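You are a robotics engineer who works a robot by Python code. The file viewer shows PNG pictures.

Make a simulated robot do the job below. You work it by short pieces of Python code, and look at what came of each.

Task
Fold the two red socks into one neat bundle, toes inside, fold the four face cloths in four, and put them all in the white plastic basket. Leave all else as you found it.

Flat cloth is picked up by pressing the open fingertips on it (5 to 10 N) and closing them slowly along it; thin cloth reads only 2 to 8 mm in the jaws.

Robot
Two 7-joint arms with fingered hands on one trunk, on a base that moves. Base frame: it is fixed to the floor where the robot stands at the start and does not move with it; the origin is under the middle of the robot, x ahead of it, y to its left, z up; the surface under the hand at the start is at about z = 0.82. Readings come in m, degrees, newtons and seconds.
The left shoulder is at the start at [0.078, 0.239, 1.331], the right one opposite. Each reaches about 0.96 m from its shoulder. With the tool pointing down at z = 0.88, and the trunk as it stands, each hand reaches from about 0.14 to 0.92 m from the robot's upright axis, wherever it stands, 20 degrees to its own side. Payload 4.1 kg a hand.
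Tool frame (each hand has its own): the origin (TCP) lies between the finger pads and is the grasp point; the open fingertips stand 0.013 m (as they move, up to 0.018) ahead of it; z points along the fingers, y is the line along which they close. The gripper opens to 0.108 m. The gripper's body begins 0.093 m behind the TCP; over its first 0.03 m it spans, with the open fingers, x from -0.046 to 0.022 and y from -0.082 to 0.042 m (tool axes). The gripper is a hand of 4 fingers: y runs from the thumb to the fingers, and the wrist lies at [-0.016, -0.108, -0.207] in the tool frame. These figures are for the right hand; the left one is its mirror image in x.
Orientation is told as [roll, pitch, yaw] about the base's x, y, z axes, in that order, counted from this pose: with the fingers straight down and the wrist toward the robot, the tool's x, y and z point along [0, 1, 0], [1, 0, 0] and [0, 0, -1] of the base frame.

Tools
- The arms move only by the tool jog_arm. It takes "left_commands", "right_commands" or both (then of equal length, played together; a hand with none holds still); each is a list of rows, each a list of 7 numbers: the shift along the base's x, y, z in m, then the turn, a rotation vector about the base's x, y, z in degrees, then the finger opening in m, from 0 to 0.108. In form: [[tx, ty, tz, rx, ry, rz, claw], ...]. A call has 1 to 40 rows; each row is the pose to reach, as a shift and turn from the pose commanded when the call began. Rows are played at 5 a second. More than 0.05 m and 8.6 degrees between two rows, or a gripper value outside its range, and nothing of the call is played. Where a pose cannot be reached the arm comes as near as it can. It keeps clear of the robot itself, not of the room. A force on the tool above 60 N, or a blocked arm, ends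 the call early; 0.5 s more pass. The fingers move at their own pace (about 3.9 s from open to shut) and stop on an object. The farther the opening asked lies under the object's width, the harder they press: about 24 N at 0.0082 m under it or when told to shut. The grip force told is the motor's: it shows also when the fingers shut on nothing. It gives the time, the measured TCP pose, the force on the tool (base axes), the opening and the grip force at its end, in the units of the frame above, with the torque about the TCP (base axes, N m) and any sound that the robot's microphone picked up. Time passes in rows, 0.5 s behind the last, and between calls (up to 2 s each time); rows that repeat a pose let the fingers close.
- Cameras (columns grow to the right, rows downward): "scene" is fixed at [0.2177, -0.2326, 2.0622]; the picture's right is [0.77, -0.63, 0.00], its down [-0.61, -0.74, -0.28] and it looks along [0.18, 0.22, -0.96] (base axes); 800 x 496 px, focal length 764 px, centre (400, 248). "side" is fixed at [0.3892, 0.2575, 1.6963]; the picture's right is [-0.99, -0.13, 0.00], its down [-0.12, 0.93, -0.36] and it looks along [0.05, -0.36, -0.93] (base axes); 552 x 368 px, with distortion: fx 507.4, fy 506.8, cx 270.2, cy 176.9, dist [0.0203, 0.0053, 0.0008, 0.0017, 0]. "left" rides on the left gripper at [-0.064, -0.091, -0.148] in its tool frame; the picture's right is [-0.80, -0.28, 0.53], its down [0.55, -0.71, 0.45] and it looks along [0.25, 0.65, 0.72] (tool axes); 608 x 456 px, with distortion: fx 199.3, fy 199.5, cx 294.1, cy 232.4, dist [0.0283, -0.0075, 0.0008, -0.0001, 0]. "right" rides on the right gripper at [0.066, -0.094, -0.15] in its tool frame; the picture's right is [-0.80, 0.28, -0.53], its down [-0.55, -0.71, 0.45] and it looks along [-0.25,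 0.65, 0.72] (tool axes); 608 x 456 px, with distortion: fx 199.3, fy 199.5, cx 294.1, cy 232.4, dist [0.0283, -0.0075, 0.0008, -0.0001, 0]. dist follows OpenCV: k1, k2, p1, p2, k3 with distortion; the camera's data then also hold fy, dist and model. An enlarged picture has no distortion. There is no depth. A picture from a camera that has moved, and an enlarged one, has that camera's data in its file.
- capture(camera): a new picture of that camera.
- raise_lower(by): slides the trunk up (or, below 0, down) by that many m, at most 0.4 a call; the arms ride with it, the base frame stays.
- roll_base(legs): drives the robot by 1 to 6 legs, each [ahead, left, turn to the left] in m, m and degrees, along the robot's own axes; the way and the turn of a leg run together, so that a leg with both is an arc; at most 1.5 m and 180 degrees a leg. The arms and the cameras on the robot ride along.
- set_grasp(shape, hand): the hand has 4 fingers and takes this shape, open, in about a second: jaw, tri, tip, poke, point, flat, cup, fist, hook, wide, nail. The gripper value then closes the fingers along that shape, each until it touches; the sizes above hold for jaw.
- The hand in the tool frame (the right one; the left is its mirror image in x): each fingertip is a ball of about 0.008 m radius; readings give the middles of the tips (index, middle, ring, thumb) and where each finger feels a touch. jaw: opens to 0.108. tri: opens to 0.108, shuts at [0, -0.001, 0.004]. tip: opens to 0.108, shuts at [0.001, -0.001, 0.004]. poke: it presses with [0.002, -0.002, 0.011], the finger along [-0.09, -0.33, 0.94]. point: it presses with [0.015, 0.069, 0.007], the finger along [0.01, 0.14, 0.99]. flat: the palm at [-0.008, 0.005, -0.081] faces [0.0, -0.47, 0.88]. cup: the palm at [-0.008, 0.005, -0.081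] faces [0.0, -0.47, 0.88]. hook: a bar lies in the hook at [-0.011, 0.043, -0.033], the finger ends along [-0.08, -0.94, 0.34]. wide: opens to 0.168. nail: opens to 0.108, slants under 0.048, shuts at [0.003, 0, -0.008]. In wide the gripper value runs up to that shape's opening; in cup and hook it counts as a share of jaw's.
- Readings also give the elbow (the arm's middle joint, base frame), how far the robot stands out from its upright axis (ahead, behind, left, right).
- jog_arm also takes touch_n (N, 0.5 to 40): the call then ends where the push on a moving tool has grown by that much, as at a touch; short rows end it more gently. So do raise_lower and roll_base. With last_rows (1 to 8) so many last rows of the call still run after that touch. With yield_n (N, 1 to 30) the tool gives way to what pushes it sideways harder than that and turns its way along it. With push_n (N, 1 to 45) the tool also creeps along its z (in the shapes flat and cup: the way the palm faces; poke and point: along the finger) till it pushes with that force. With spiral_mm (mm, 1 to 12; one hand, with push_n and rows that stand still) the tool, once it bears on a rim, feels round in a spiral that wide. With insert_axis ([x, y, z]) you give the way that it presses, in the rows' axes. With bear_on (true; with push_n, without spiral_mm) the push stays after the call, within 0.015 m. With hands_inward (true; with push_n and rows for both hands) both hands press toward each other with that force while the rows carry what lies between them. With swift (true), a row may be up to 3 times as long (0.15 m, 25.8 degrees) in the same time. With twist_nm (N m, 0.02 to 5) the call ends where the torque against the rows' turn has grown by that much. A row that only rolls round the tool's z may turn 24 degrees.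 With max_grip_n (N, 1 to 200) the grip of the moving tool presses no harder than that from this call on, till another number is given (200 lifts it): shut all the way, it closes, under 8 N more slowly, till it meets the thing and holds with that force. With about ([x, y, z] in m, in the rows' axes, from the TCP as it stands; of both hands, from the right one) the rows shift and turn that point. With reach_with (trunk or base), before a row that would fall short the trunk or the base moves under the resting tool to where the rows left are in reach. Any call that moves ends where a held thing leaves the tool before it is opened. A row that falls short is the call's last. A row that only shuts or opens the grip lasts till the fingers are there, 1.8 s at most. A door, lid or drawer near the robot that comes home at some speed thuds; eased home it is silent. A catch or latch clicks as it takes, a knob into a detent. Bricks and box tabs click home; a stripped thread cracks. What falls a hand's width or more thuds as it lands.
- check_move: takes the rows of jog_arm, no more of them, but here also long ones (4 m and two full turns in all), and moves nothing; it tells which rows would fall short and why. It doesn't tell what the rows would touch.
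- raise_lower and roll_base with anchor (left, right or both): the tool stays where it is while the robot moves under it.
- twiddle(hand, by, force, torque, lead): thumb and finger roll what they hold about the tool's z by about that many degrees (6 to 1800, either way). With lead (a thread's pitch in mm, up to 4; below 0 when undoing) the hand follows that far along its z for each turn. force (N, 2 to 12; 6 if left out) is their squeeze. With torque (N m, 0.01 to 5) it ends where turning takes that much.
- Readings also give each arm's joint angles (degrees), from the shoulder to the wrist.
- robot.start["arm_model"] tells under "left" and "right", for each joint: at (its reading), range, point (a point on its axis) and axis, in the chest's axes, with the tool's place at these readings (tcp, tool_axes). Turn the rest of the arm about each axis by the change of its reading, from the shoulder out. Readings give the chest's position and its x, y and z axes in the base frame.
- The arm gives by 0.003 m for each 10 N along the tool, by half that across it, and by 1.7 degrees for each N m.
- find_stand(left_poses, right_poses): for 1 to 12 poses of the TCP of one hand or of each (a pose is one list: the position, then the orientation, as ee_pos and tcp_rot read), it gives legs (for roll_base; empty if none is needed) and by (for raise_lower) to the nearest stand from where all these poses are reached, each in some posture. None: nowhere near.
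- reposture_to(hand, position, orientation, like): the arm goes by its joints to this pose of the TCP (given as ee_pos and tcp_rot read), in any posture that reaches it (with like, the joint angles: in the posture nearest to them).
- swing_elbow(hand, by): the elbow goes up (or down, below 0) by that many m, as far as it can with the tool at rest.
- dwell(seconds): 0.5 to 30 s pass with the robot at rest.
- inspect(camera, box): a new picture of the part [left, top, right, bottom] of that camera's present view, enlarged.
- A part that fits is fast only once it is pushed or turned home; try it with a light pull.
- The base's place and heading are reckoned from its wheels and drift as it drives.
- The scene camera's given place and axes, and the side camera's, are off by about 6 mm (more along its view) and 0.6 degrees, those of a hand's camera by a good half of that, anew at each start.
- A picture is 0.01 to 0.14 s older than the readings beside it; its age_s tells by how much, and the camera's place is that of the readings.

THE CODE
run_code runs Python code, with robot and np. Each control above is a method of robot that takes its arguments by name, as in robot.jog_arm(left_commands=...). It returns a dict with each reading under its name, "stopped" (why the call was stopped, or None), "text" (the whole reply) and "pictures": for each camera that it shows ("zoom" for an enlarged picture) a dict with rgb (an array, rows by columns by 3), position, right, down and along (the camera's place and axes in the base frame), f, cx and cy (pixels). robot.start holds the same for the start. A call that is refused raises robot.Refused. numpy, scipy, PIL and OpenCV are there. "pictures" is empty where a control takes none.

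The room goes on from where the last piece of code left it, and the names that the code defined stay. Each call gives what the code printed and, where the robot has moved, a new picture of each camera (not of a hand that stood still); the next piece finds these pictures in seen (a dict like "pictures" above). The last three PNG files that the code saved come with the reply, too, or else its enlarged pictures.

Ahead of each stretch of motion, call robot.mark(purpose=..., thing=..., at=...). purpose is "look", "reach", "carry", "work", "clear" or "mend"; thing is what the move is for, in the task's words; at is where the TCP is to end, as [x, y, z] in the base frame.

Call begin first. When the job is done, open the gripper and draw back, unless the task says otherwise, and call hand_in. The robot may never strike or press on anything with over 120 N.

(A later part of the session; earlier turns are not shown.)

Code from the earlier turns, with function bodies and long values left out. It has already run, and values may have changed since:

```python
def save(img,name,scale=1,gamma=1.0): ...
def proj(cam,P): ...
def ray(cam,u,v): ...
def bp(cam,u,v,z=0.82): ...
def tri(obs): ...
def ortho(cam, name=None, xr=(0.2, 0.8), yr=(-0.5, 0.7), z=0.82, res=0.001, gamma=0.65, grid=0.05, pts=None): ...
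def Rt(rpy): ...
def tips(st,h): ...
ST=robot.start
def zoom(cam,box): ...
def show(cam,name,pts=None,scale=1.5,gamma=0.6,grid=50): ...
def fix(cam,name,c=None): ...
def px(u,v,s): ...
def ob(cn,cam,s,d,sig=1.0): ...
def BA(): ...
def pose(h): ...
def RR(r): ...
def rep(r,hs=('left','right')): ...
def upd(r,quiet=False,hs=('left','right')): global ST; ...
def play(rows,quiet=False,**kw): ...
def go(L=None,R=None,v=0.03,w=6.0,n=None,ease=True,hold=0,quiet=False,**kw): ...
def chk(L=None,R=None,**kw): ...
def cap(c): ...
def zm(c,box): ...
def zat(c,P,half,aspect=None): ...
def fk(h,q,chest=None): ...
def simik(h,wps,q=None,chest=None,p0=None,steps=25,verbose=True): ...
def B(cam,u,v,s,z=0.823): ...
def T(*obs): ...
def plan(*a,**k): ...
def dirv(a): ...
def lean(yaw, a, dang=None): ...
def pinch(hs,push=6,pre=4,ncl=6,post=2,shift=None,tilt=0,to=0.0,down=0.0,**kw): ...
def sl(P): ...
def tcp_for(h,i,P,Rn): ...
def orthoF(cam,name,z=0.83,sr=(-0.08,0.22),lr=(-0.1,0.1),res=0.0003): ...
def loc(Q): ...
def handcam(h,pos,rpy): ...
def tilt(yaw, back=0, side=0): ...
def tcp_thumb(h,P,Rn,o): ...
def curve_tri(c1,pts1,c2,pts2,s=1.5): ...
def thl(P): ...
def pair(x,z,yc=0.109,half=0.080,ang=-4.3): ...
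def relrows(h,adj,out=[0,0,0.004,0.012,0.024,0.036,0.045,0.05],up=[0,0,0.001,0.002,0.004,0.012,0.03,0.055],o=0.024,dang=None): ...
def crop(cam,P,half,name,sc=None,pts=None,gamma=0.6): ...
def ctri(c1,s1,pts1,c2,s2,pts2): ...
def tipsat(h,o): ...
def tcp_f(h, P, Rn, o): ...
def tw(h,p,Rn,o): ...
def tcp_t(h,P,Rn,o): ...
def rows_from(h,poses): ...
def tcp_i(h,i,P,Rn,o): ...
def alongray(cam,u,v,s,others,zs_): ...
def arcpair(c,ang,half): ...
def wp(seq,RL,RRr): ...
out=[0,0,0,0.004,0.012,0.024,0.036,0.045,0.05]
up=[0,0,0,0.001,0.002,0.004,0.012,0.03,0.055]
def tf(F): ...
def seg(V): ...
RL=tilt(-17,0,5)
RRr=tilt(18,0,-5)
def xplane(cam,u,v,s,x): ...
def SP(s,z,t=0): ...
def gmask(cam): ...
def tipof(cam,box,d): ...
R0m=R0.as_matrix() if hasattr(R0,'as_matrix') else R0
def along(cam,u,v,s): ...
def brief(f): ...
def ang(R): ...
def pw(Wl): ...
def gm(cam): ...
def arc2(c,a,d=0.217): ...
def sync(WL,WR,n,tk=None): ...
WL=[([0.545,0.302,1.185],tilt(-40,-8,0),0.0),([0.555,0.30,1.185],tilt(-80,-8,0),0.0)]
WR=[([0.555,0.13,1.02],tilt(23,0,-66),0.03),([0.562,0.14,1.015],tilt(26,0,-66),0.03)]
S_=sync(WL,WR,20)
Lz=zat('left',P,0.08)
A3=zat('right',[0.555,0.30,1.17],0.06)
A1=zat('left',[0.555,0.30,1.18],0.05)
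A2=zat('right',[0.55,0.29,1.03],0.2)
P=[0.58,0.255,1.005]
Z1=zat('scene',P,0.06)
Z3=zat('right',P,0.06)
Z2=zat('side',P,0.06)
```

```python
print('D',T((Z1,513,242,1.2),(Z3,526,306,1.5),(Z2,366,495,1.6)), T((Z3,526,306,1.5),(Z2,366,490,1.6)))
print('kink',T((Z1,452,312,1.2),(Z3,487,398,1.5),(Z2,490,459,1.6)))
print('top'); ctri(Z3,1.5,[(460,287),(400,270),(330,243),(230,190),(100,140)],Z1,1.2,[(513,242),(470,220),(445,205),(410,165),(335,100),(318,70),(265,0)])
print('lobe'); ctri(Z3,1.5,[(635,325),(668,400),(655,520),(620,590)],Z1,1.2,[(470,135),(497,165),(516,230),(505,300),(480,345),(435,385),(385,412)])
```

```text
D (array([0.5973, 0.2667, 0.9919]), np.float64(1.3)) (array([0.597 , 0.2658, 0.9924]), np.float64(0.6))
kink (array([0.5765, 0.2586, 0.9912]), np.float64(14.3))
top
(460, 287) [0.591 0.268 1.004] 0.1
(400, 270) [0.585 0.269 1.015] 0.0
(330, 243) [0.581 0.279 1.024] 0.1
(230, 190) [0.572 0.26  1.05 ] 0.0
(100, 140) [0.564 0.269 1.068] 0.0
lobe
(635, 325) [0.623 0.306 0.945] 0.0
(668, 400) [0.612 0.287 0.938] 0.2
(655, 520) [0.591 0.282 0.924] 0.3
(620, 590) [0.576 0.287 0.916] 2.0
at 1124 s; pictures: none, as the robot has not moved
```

```python
RC=tilt(86,-20,-28); o=0.028
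M=RC.as_matrix()@R0m; print('x',M[:,0].round(2),'y',M[:,1].round(2),'z',M[:,2].round(2),'wrist',(M@[-0.016,-0.108,-0.207]).round(3))
Ppre=tcp_f('right',np.array([0.555,0.262,1.035]),RC,o); print(Ppre)
WL=[([0.512,0.30,1.185],tilt(-80,-8,0),0.0),([0.47,0.30,1.185],tilt(-80,-8,0),0.0)]
WR=[([0.565,0.17,1.03],tilt(56,-12,-47),o),(Ppre,RC,o)]
chk(L=WL,R=WR); simik('right',[(w[0],w[1]) for w in WR]+[(Ppre+[-0.06,0,-0.035],RC)]); simik('left',[(w[0],w[1]) for w in WL])
```

```text
x [-0.89 -0.1   0.44] y [0.07 0.94 0.34] z [-0.45  0.33 -0.83] wrist [ 0.1   -0.169  0.128]
[0.5548 0.2401 1.0308]
13 rows
every row is in reach
left fingertips at the last pose, as now bent (base frame): [[0.468, 0.288, 1.182], [0.483, 0.296, 1.183], [0.498, 0.302, 1.185], [0.467, 0.299, 1.185]]
right fingertips at the last pose, as now bent (base frame): [[0.546, 0.262, 1.039], [0.563, 0.263, 1.03], [0.58, 0.264, 1.027], [0.553, 0.22, 1.02]]
right [0.565 0.17  1.03 ] err 0.000 q [  74.   22. -110.   71.   25.   30.   98.] elbow [ 0.458 -0.269  1.31 ] wrist [ 0.625 -0.031  1.134]
right [0.555 0.24  1.031] err 0.000 q [  79.    5. -118.   47.   18.   49.   89.] elbow [ 0.452 -0.154  1.313] wrist [0.655 0.071 1.158]
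right [0.495 0.24  0.996] err 0.000 q [  76.    9. -115.   61.   15.   37.   84.] elbow [ 0.452 -0.183  1.298] wrist [0.595 0.071 1.123]
left [0.512 0.3   1.185] err 0.000 q [ 21.  56.   1. 121. 100. -88. -34.] elbow [0.217 0.547 1.222] wrist [0.504 0.437 1.375]
left [0.47  0.3   1.185] err 0.000 q [ 15.  57.   5. 128. 102. -87. -32.] elbow [0.181 0.559 1.219] wrist [0.462 0.437 1.375]
at 1124 s; pictures: scene, side
```

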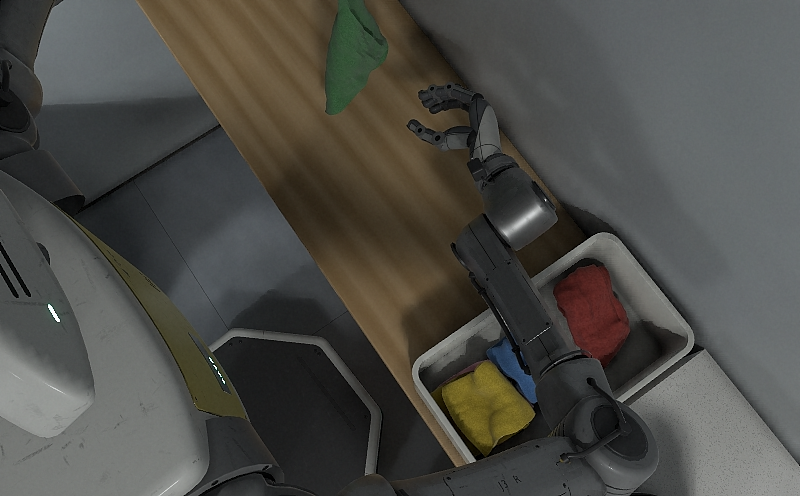

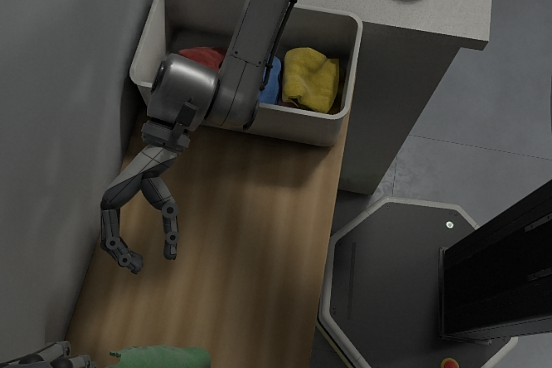

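```python
RC=tilt(82,-20,-18); o=0.028
M=RC.as_matrix()@R0m; print('x',M[:,0].round(2),'y',M[:,1].round(2),'z',M[:,2].round(2),'wrist',(M@[-0.016,-0.108,-0.207]).round(3))
Ppre=tcp_f('right',np.array([0.535,0.245,1.045]),RC,o); print(Ppre)
WL=[([0.51,0.30,1.185],tilt(-80,-8,0),0.0),([0.465,0.30,1.185],tilt(-80,-8,0),0.0)]
WR=[([0.548,0.165,1.032],tilt(54,-11,-42),o),(Ppre,RC,o)]
simik('right',[(w[0],w[1]) for w in WR])
robot.mark(purpose='mend', thing='green face cloth corner', at=[float(x) for x in Ppre])
S_=sync(WL,WR,14); S_['right']=[(p_,R_,0.031) for p_,R_,o_ in S_['right']]
play({h:rows_from(h,S_[h]) for h in S_})
print(ST['left_fingertips'])
P=[0.495,0.26,1.005]
Z1=zat('scene',P,0.07); Z3=zat('right',P,0.06); Z2=zat('side',P,0.07)
show(Z2,'a.png',scale=1.6); show(Z1,'b.png',scale=1.2); show(Z3,'c.png',scale=1.5)
```

```text
x [-0.96  0.03  0.29] y [0.13 0.93 0.34] z [-0.26  0.37 -0.89] wrist [ 0.055 -0.177  0.143]
[0.5326 0.2232 1.0409]
right [0.548 0.165 1.032] err 0.000 q [  73.   26. -107.   82.   24.   16.   95.] elbow [ 0.456 -0.297  1.317] wrist [ 0.591 -0.031  1.152]
right [0.533 0.223 1.041] err 0.000 q [  79.   18. -109.   75.   13.   20.   82.] elbow [ 0.467 -0.231  1.338] wrist [0.588 0.046 1.184]
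t 1127.0 stopped: None
  left [0.4652, 0.3001, 1.1851] [-0.1, -8.0, -79.8] F [0.3, 0.7, 1.0] w 0.001 g 24.2 q [13.5, 58.0, 6.0, 129.5, 102.3, -86.6, -31.1]
  right [0.5323, 0.223, 1.0408] [18.1, -20.1, 82.0] F [-2.4, -0.3, 0.1] w 0.0322 g 0.1 q [78.6, 18.2, -108.0, 76.0, 10.1, 19.9, 84.0]
  | left joints allow a turn about the tool's z of: [170.0, -40.0]
  | right joints allow a turn about the tool's z of: [150.0, -60.0]
[[-0.0037, 0.01, 0.0051], [0.0116, 0.0058, 0.0025], [0.0272, 0.0035, 0.0007], [-0.0033, 0.0004, 0.0003]]
at 1129 s; pictures: scene, right, left, side, a.png, b.png, c.png
```

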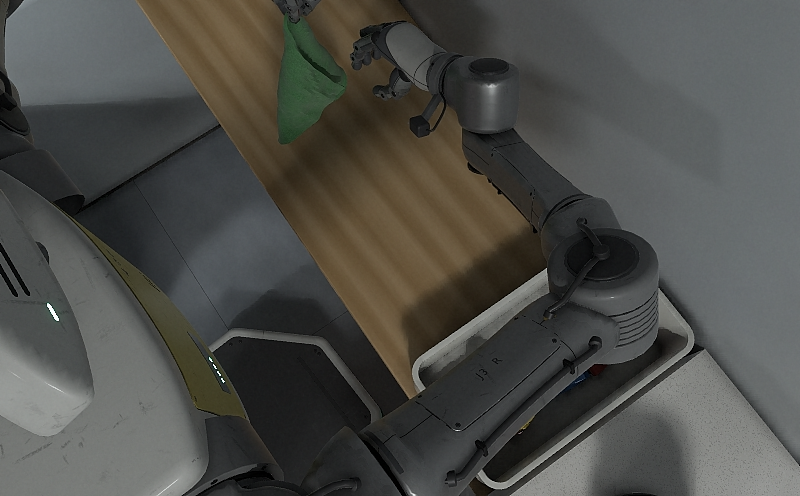

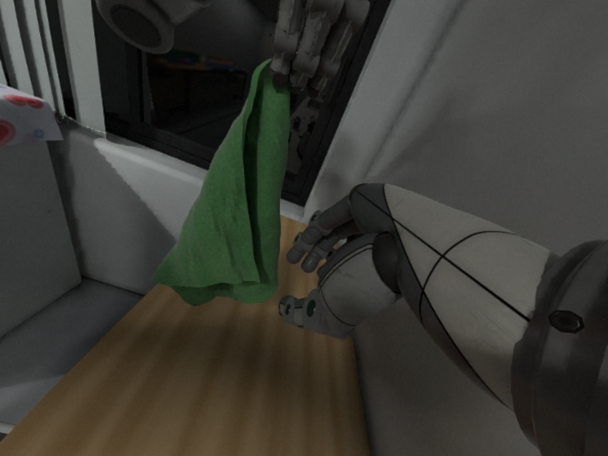

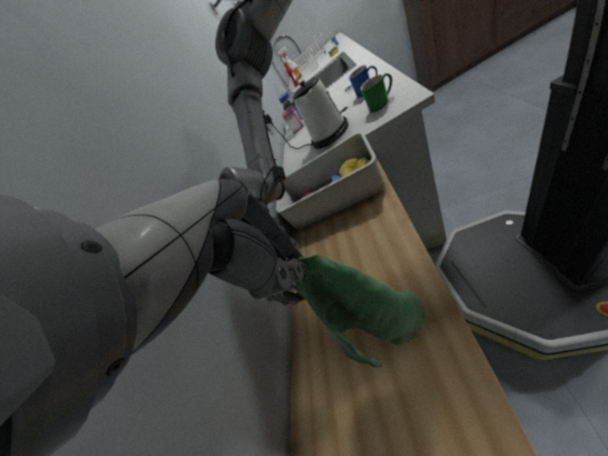

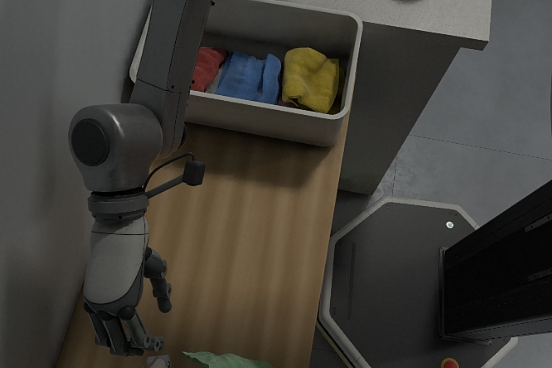

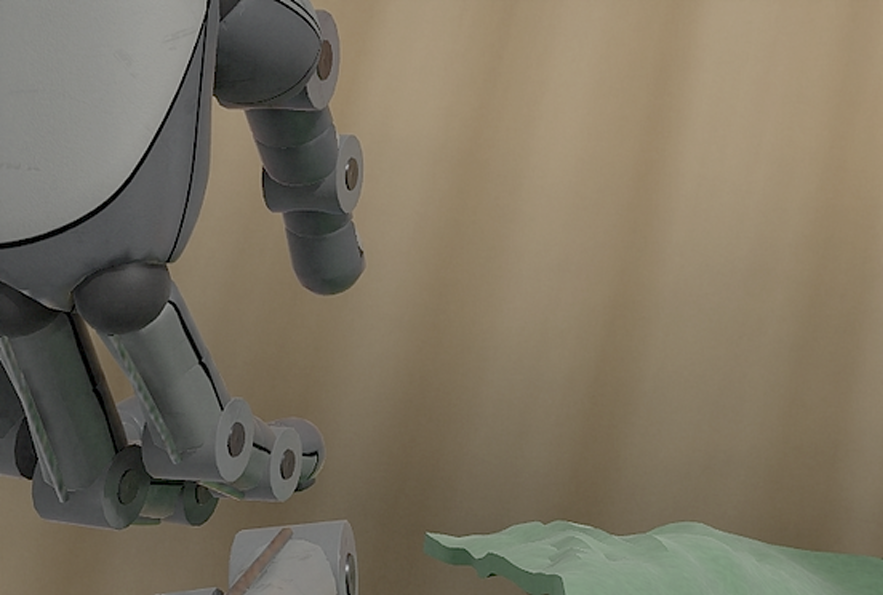

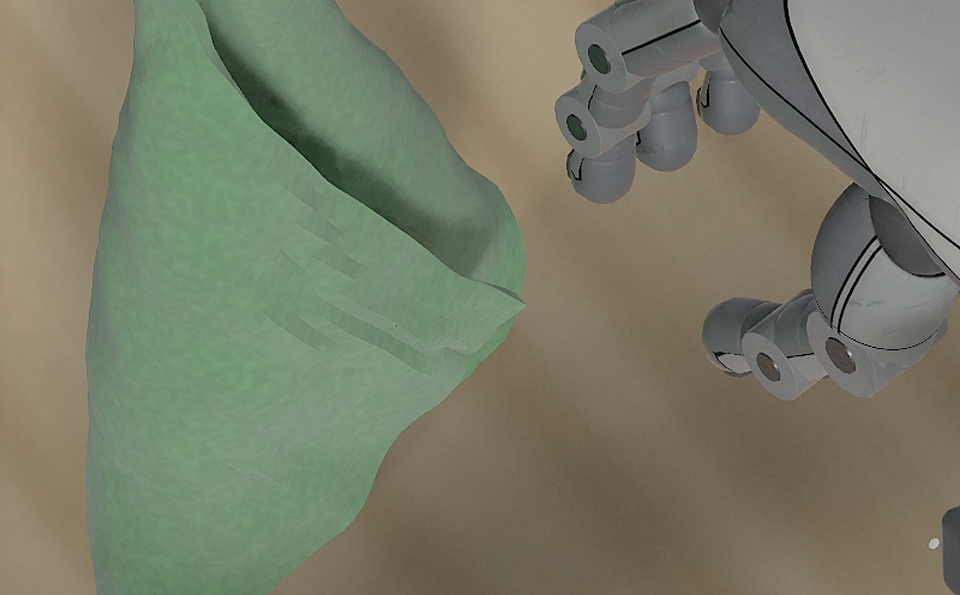

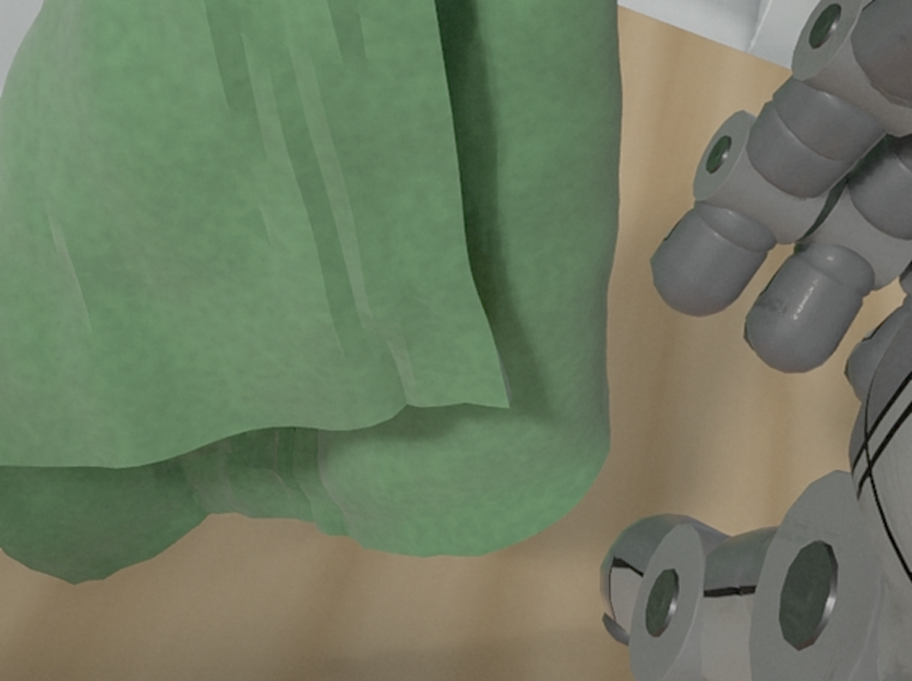

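```python
print('D',T((Z1,525,305,1.2),(Z3,510,406,1.5),(Z2,427,535,1.6)))
Z1=zat('scene',P,0.07); Z3=zat('right',P,0.06); Z2=zat('side',P,0.07)
show(Z2,'a.png',scale=1.6); show(Z1,'b.png',scale=1.2); show(Z3,'c.png',scale=1.5)
```

```text
D (array([0.5048, 0.2598, 0.9922]), np.float64(13.2))
at 1132 s; pictures: a.png, b.png, c.png
```

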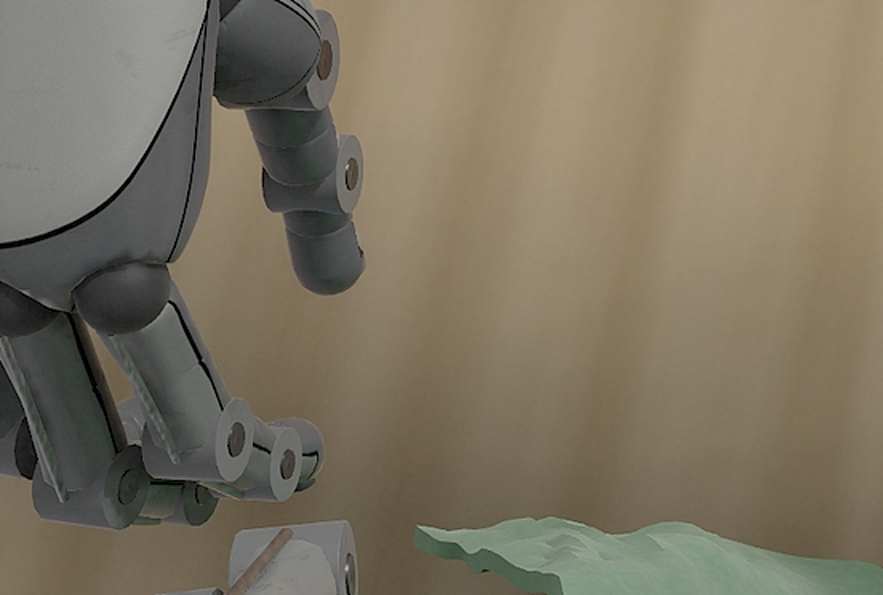

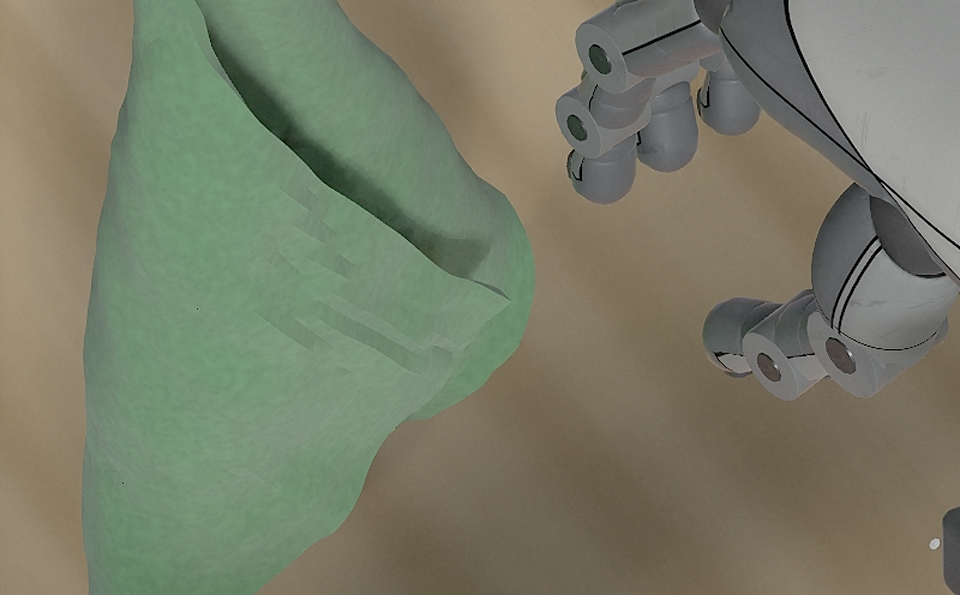

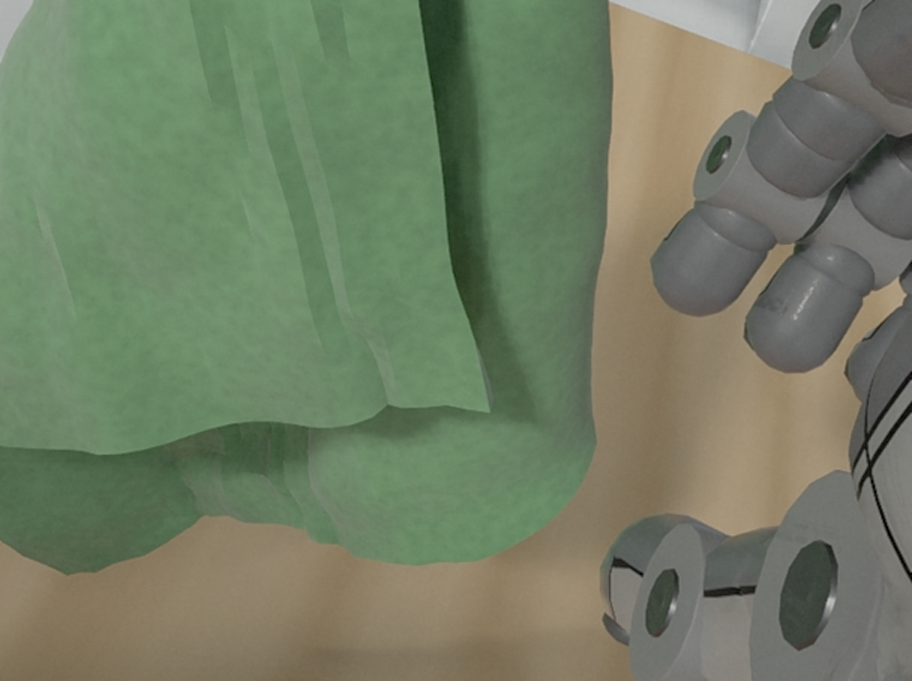

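```python
print('D',T((Z1,510,299,1.2),(Z3,490,410,1.5),(Z2,416,528,1.6)))
print('top'); ctri(Z3,1.5,[(472,335),(453,272),(443,180),(430,80)],Z2,1.6,[(416,528),(460,546),(485,552),(520,570),(558,578),(562,595)])
print('low'); ctri(Z3,1.5,[(440,405),(385,405),(340,427),(240,422)],Z2,1.6,[(416,526),(460,528),(510,519),(550,518),(620,533),(690,522),(790,556)])
```

```text
D (array([0.504 , 0.26  , 0.9923]), np.float64(2.5))
top
(472, 335) [0.497 0.26  1.007] 0.0
(453, 272) [0.491 0.261 1.019] 0.1
(443, 180) [0.485 0.262 1.036] 0.1
(430, 80) [0.478 0.262 1.054] 0.1
low
(440, 405) [0.496 0.258 0.991] 0.0
(385, 405) [0.487 0.256 0.99 ] 0.3
(340, 427) [0.48  0.254 0.983] 0.1
(240, 422) [0.463 0.254 0.978] 0.0
at 1132 s; pictures: none, as the robot has not moved
```

```python
o=0.031
WR=[(tcp_f('right',np.array([0.52,0.271,1.033]),RC,o),RC,o),(tcp_f('right',np.array([0.499,0.2735,1.018]),RC,o),RC,o),(tcp_f('right',np.array([0.481,0.2705,1.005]),RC,o),RC,o)]
robot.mark(purpose='mend', thing='green face cloth corner', at=[float(x) for x in WR[-1][0]])
S_=sync(None,WR,9,tk=[0,0.033,0.06,0.085])
play({'right':rows_from('right',S_['right'])})
print(tips(ST,'right'))
Z1=zat('scene',P,0.06); Z3=zat('right',P,0.05); Z2=zat('side',P,0.06)
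show(Z2,'a.png',scale=1.6); show(Z1,'b.png',scale=1.2); show(Z3,'c.png',scale=1.5)
```

```text
t 1134.0 stopped: None
  right [0.4783, 0.2479, 1.0005] [18.1, -20.1, 81.9] F [-1.9, 2.0, 2.0] w 0.0322 g 0.0 q [72.9, 14.9, -106.5, 79.1, 7.9, 11.9, 81.4]
  | right joints allow a turn about the tool's z of: [120.0, -70.0]
[[0.472  0.2715 1.0077]
 [0.4899 0.2705 1.0027]
 [0.5073 0.2686 1.0009]
 [0.4746 0.2264 0.988 ]]
at 1136 s; pictures: scene, right, side, a.png, b.png, c.png
```

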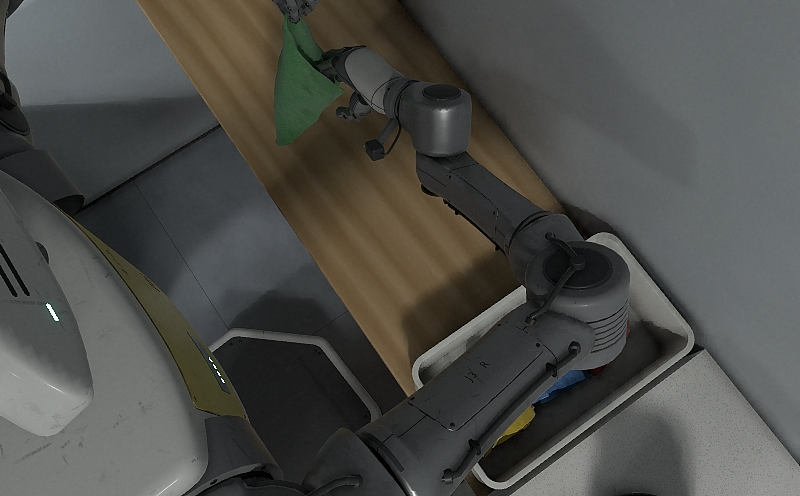

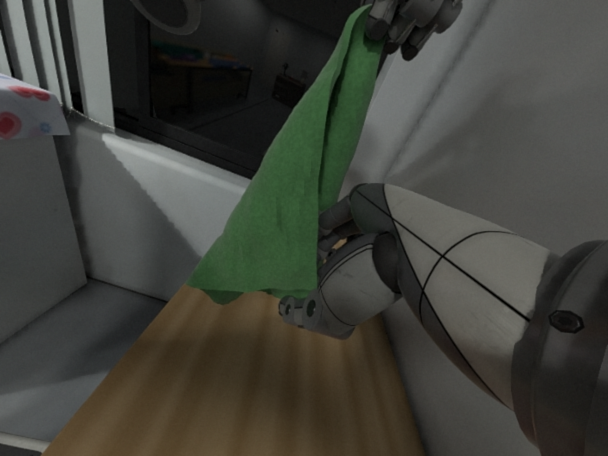

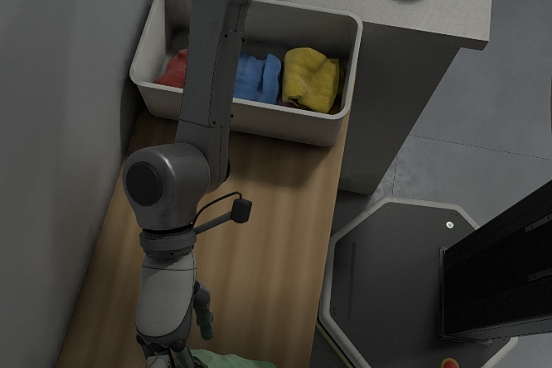

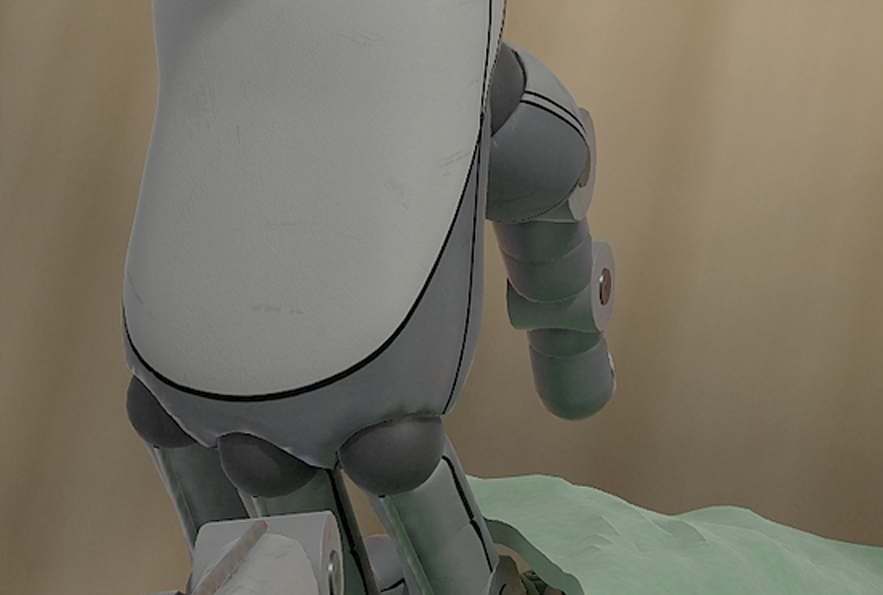

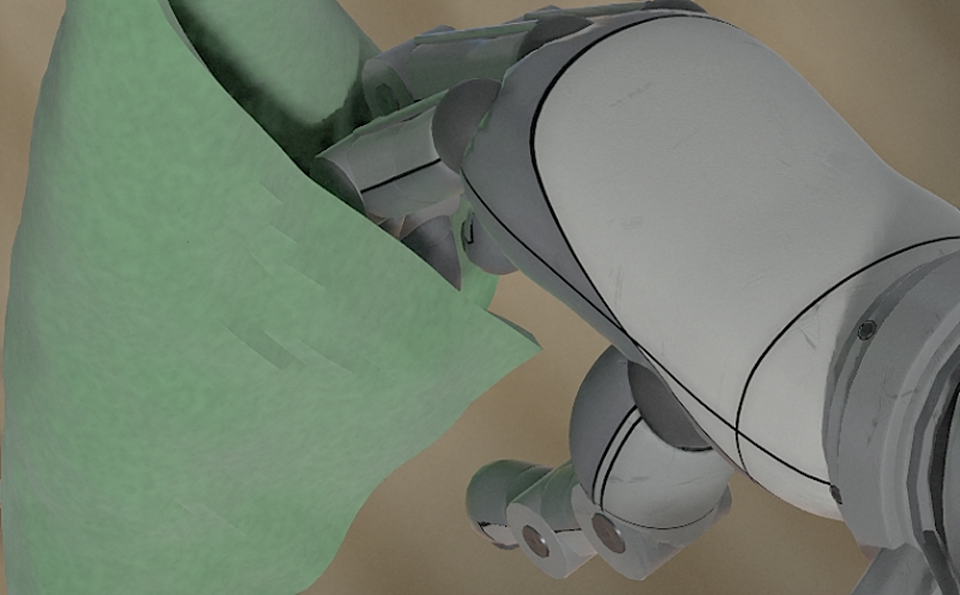

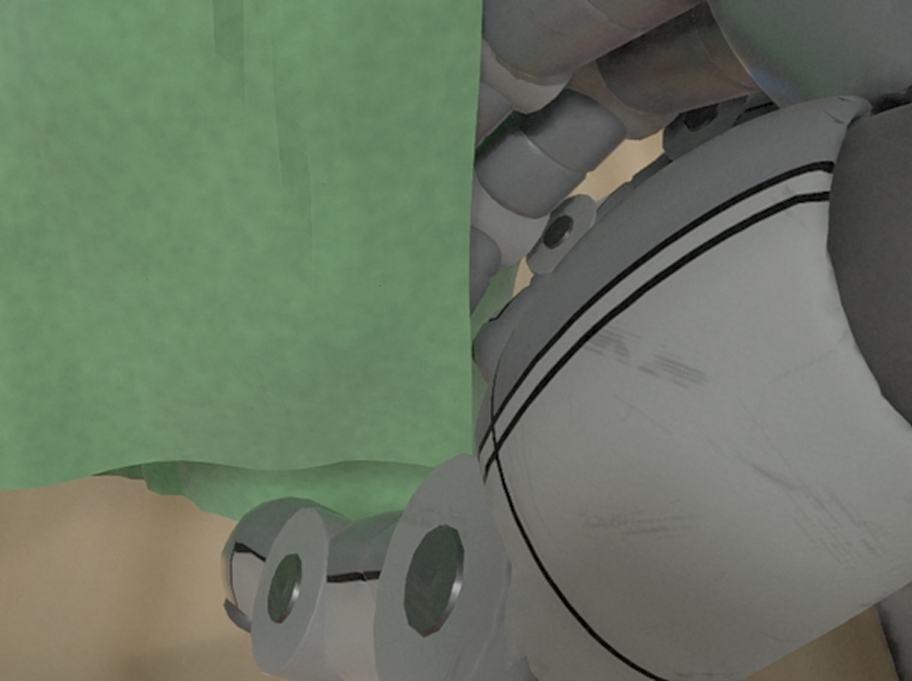

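```python
d_=T((Z1,541,349,1.2),(Z3,474,466,1.5)); print('D',d_)
print('low'); ctri(Z3,1.5,[(350,460),(280,469),(180,460)],Z1,1.2,[(541,349),(475,402),(445,435),(400,468),(365,500),(340,550)])
p,Rn=pose('right')
pc=p+np.array([0.0,0.004,0.003])
play({'right':rows_from('right',[(p+[0,0.001,0.001],RC,0.024),(p+[0,0.002,0.002],RC,0.018),(pc,RC,0.012),(pc,RC,0.0),(pc,RC,0.0),(pc,RC,0.0),(pc+[0.004,-0.008,0.002],RC,0.0),(pc+[0.012,-0.025,0.008],RC,0.0)])})
print(ST['right_fingertips'], np.linalg.norm(pose('left')[0]-pose('right')[0]))
P2=pose('right')[0]
Z1=zat('scene',P2,0.08); Z3=zat('right',P2,0.05); Z2=zat('side',P2,0.08)
show(Z2,'a.png',scale=1.6); show(Z1,'b.png',scale=1.2); show(Z3,'c.png',scale=1.5)
```

```text
D (array([0.5006, 0.2481, 0.9942]), np.float64(2.6))
low
(350, 460) [0.485 0.251 0.985] 0.3
(280, 469) [0.477 0.252 0.978] 0.1
(180, 460) [0.463 0.255 0.972] 0.0
t 1139.1 stopped: None
  right [0.49, 0.2271, 1.0114] [17.7, -19.8, 82.1] F [-1.0, 0.0, 0.3] w 0.0 g 24.3 q [74.4, 18.0, -107.0, 81.2, 7.9, 12.9, 81.7]
  | right joints allow a turn about the tool's z of: [130.0, -80.0]
[[0.0094, 0.002, 0.0034], [-0.0141, -0.0002, 0.0048], [-0.0271, -0.0023, 0.0005], [0.0017, -0.0089, 0.0039]] 0.1901550420052016
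at 1141 s; pictures: scene, right, side, a.png, b.png, c.png
```

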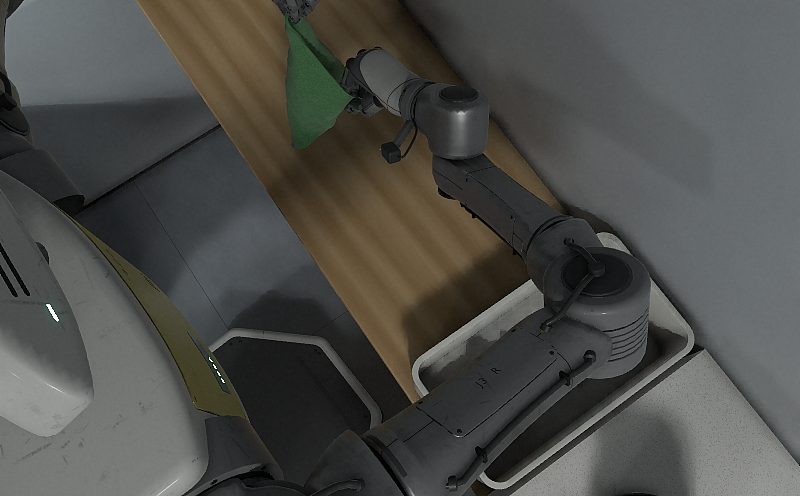

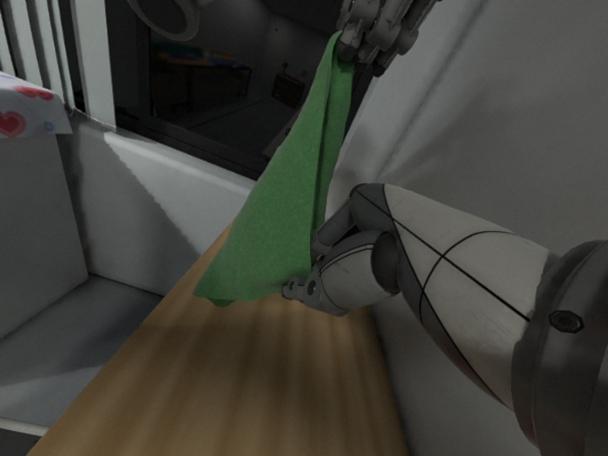

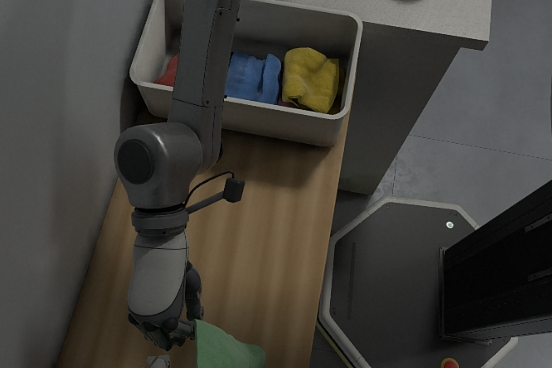

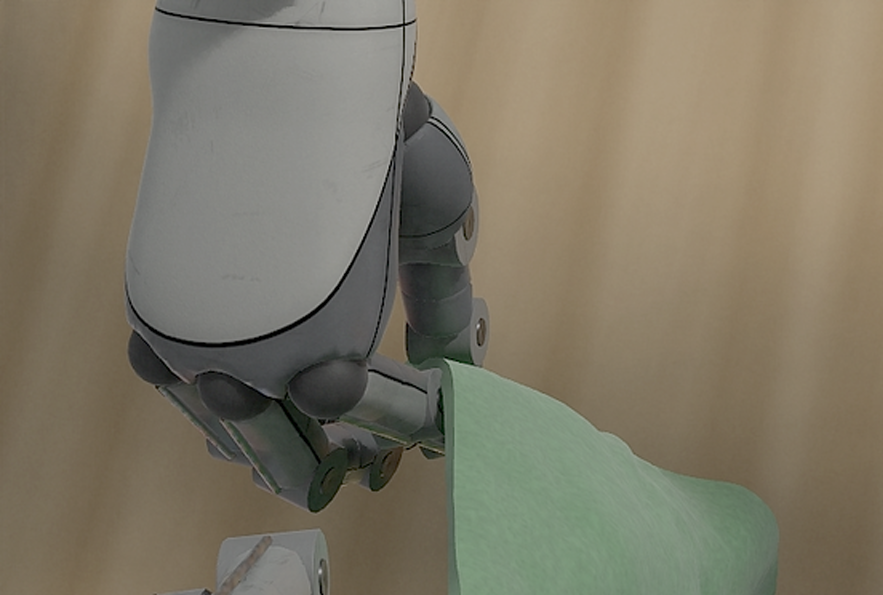

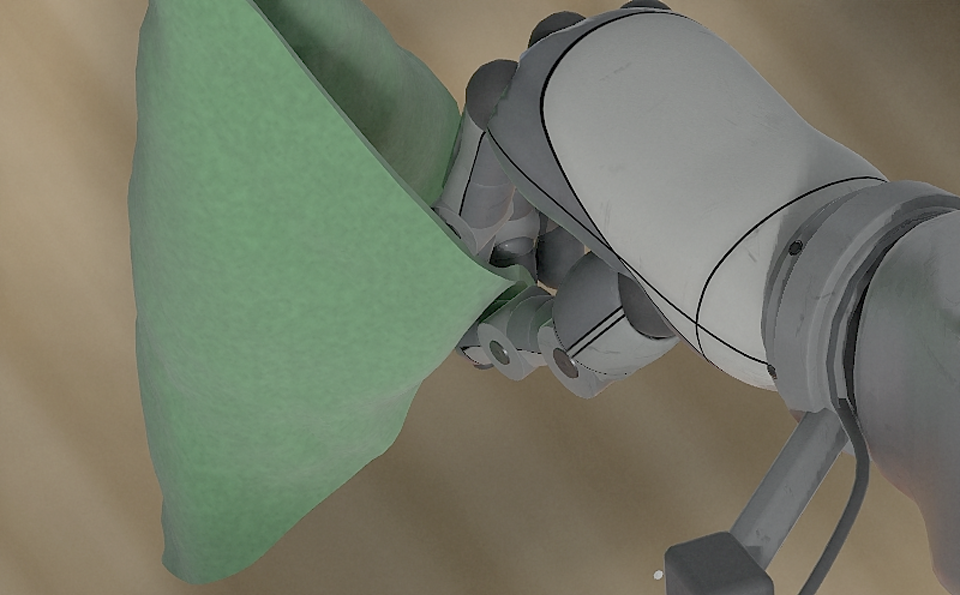

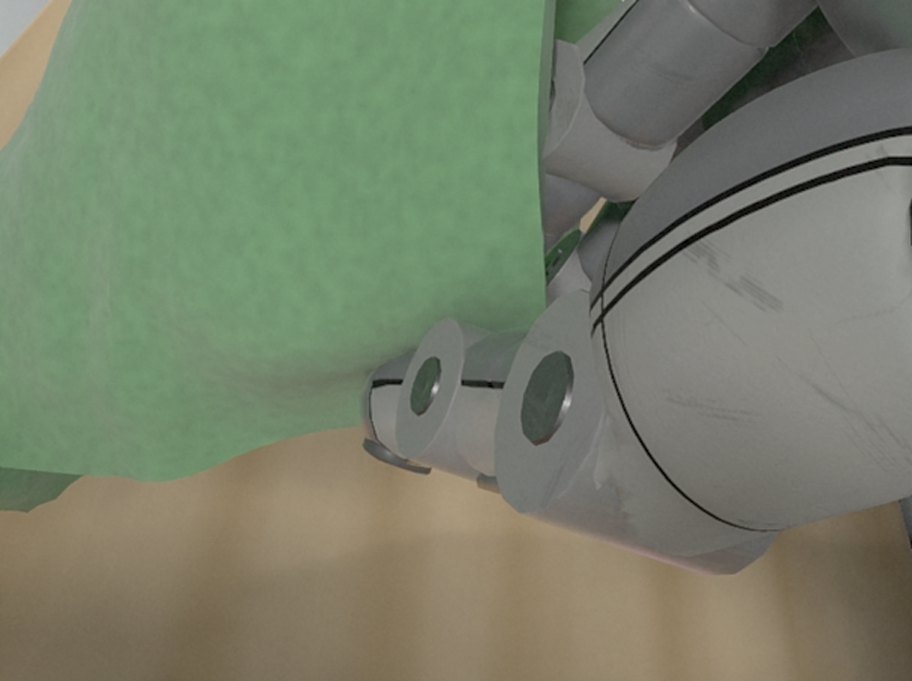

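```python
YC=0.13
WL=[];WR=[]
for c,a,dx,RLn,RRn in [((0.497,0.235,1.10),50,0.010,tilt(-66,-6,1),tilt(67,-15,-16)),((0.527,0.195,1.105),32,0.006,tilt(-48,-4,3),tilt(49,-9,-12)),((0.556,0.155,1.11),14,0.002,tilt(-29,-2,4),tilt(30,-3,-8))]:
    l,r_=arc2(c,a,0.198); WL.append((l-[dx,0,0],RLn,0.0)); WR.append((r_+[dx,0,0],RRn,0.0))
l,r_=arc2((0.57,YC,1.113),1.0,0.204); WL.append((l,RL,0.0)); WR.append((r_,RRr,0.0))
chk(L=WL,R=WR)
S_=sync(WL,WR,18,tk=[0,0.06,0.135,0.21,0.255])
print([round(float(np.linalg.norm(a[0]-b[0])),3) for a,b in zip(S_['left'],S_['right'])])
robot.mark(purpose='mend', thing='green face cloth', at=[0.57,0.028,1.111])
play({h:rows_from(h,S_[h]) for h in S_})
Lz=zat('left',[0.57,0.13,0.97],0.19); Z3=zat('right',[0.57,0.15,1.02],0.19); Z2=zat('side',[0.57,0.12,1.0],0.17)
show(Lz,'a.png',scale=1.5); show(Z2,'b.png',scale=1.6); show(Z3,'c.png',scale=1.5)
```

```text
14 rows
every row is in reach
left fingertips at the last pose, as now bent (base frame): [[0.579, 0.224, 1.11], [0.579, 0.241, 1.111], [0.581, 0.257, 1.112], [0.569, 0.228, 1.115]]
right fingertips at the last pose, as now bent (base frame): [[0.569, 0.038, 1.108], [0.575, 0.015, 1.106], [0.577, 0.001, 1.109], [0.562, 0.026, 1.107]]
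[0.191, 0.193, 0.194, 0.196, 0.199, 0.2, 0.2, 0.199, 0.198, 0.198, 0.198, 0.197, 0.197, 0.198, 0.199, 0.201, 0.202, 0.204]
t 1148.0 stopped: None
  left [0.5706, 0.2304, 1.115] [-4.7, -0.2, -17.2] F [-0.1, -1.8, 1.5] w 0.001 g 24.6 q [21.7, 40.6, -20.9, 129.5, 38.0, -88.4, 33.6]
  right [0.5705, 0.0276, 1.1108] [4.8, 0.0, 17.9] F [-1.7, 3.6, 0.2] w 0.0 g 24.0 q [92.0, 39.6, -109.1, 121.7, 33.0, -56.8, 111.0]
  | left joints allow a turn about the tool's z of: [230.0, -50.0]
  | right joints allow a turn about the tool's z of: [90.0, -260.0]
at 1149 s; pictures: scene, right, left, side, a.png, b.png, c.png
```

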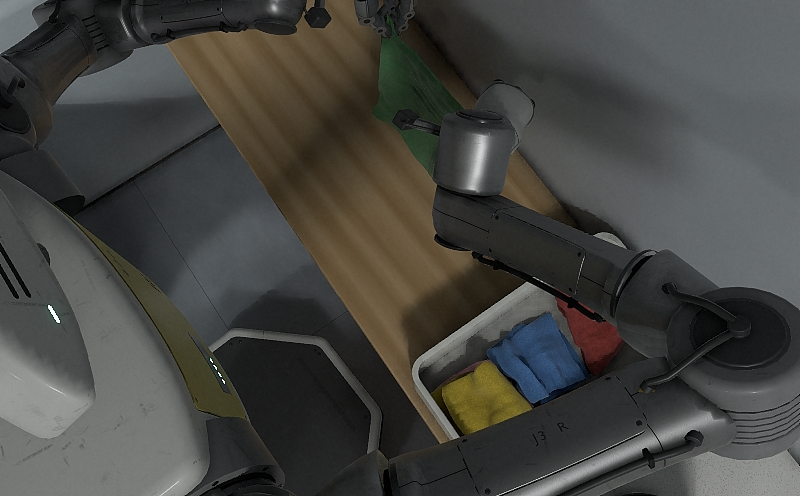

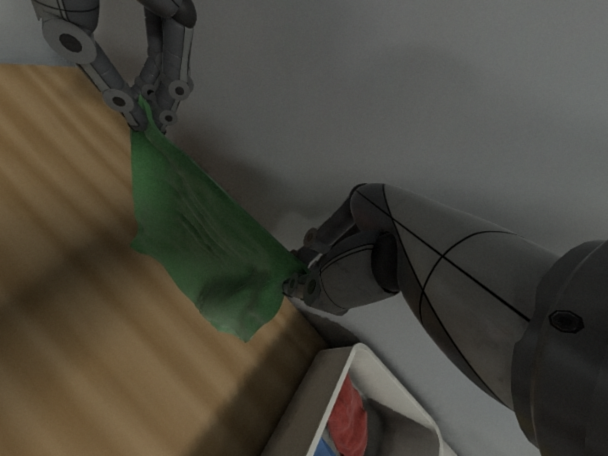

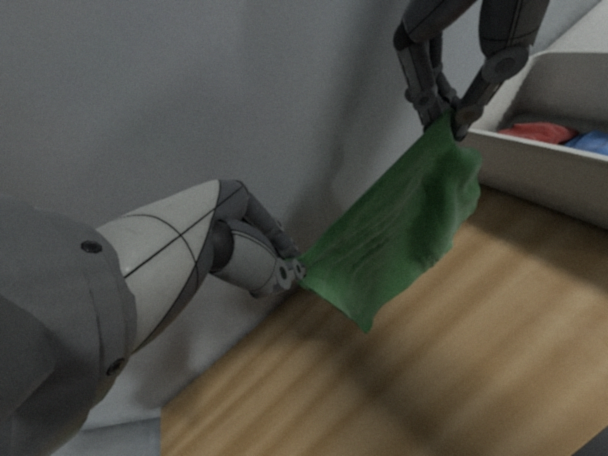

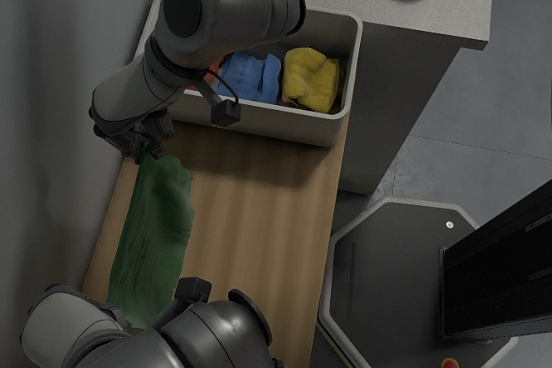

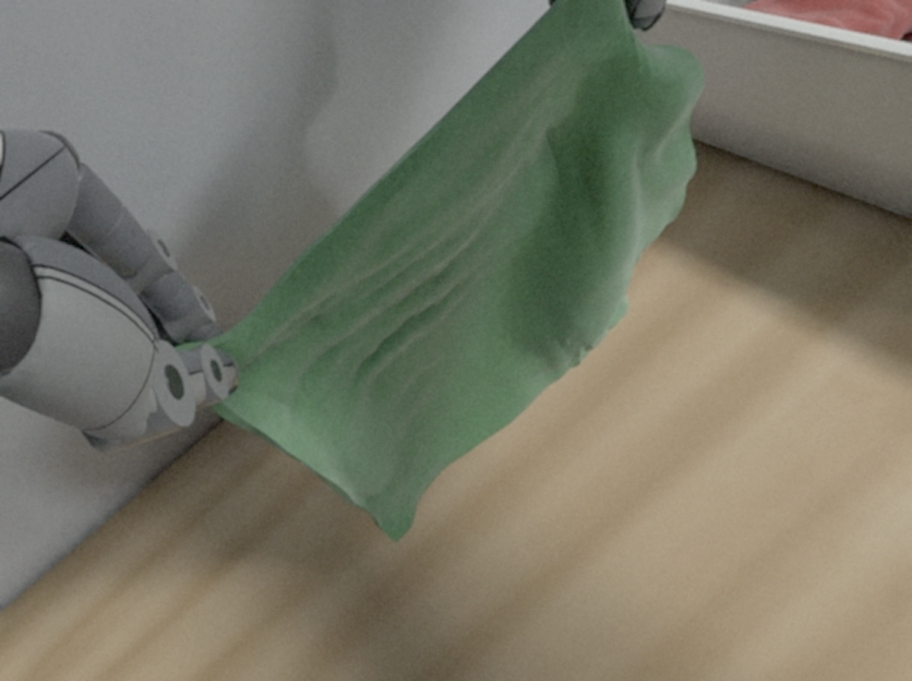

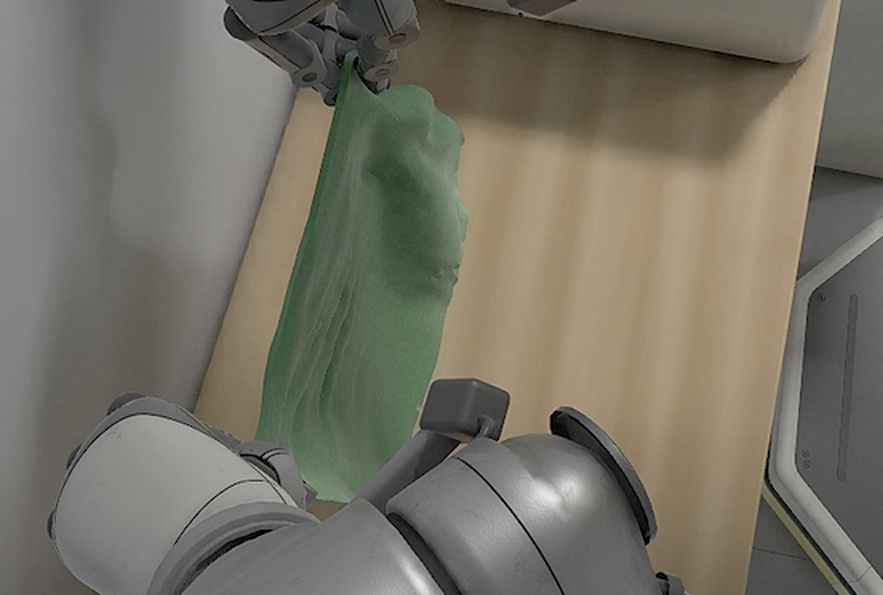

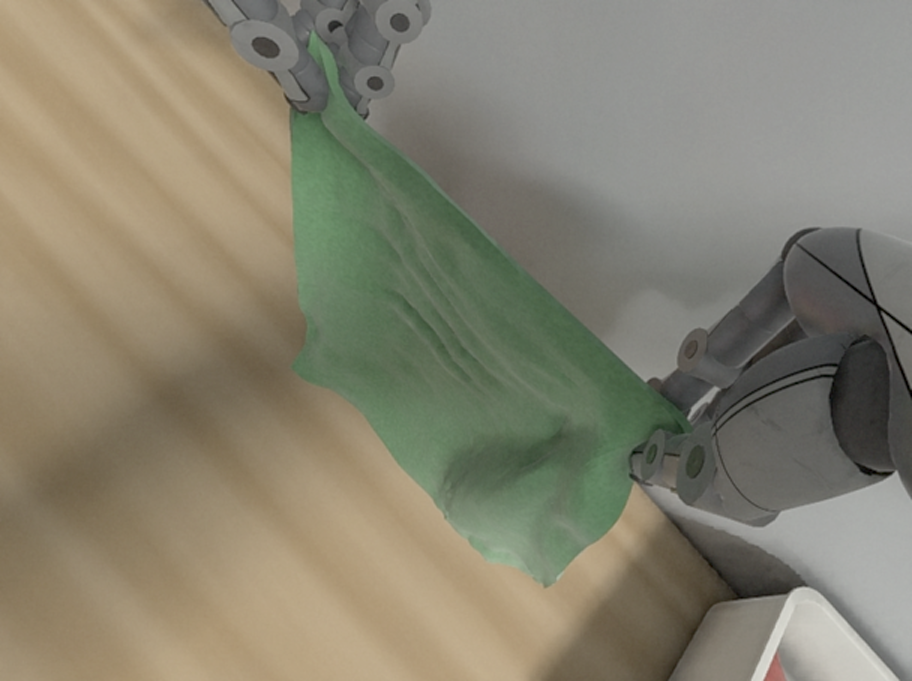

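```python
for h in ('left','right'):
    p,R=pose(h)[:2]
    print(h,np.round(p,4))
print(out,up)
show('side','a',scale=1.6) if False else None
```

```text
left [0.5706 0.2304 1.115 ]
right [0.5705 0.0276 1.1108]
[0, 0, 0, 0.004, 0.012, 0.024, 0.036, 0.045, 0.05] [0, 0, 0, 0.001, 0.002, 0.004, 0.012, 0.03, 0.055]
at 1149 s; pictures: none, as the robot has not moved
```

```python
Cs=cap('scene'); Cd=cap('side'); Cr=cap('right')
show(Cs,'a.png',scale=1.2); show(Cd,'b.png',scale=1.6); show(Cr,'c.png',scale=1.5)
```

```text
at 1149 s; pictures: a.png, b.png, c.png
```

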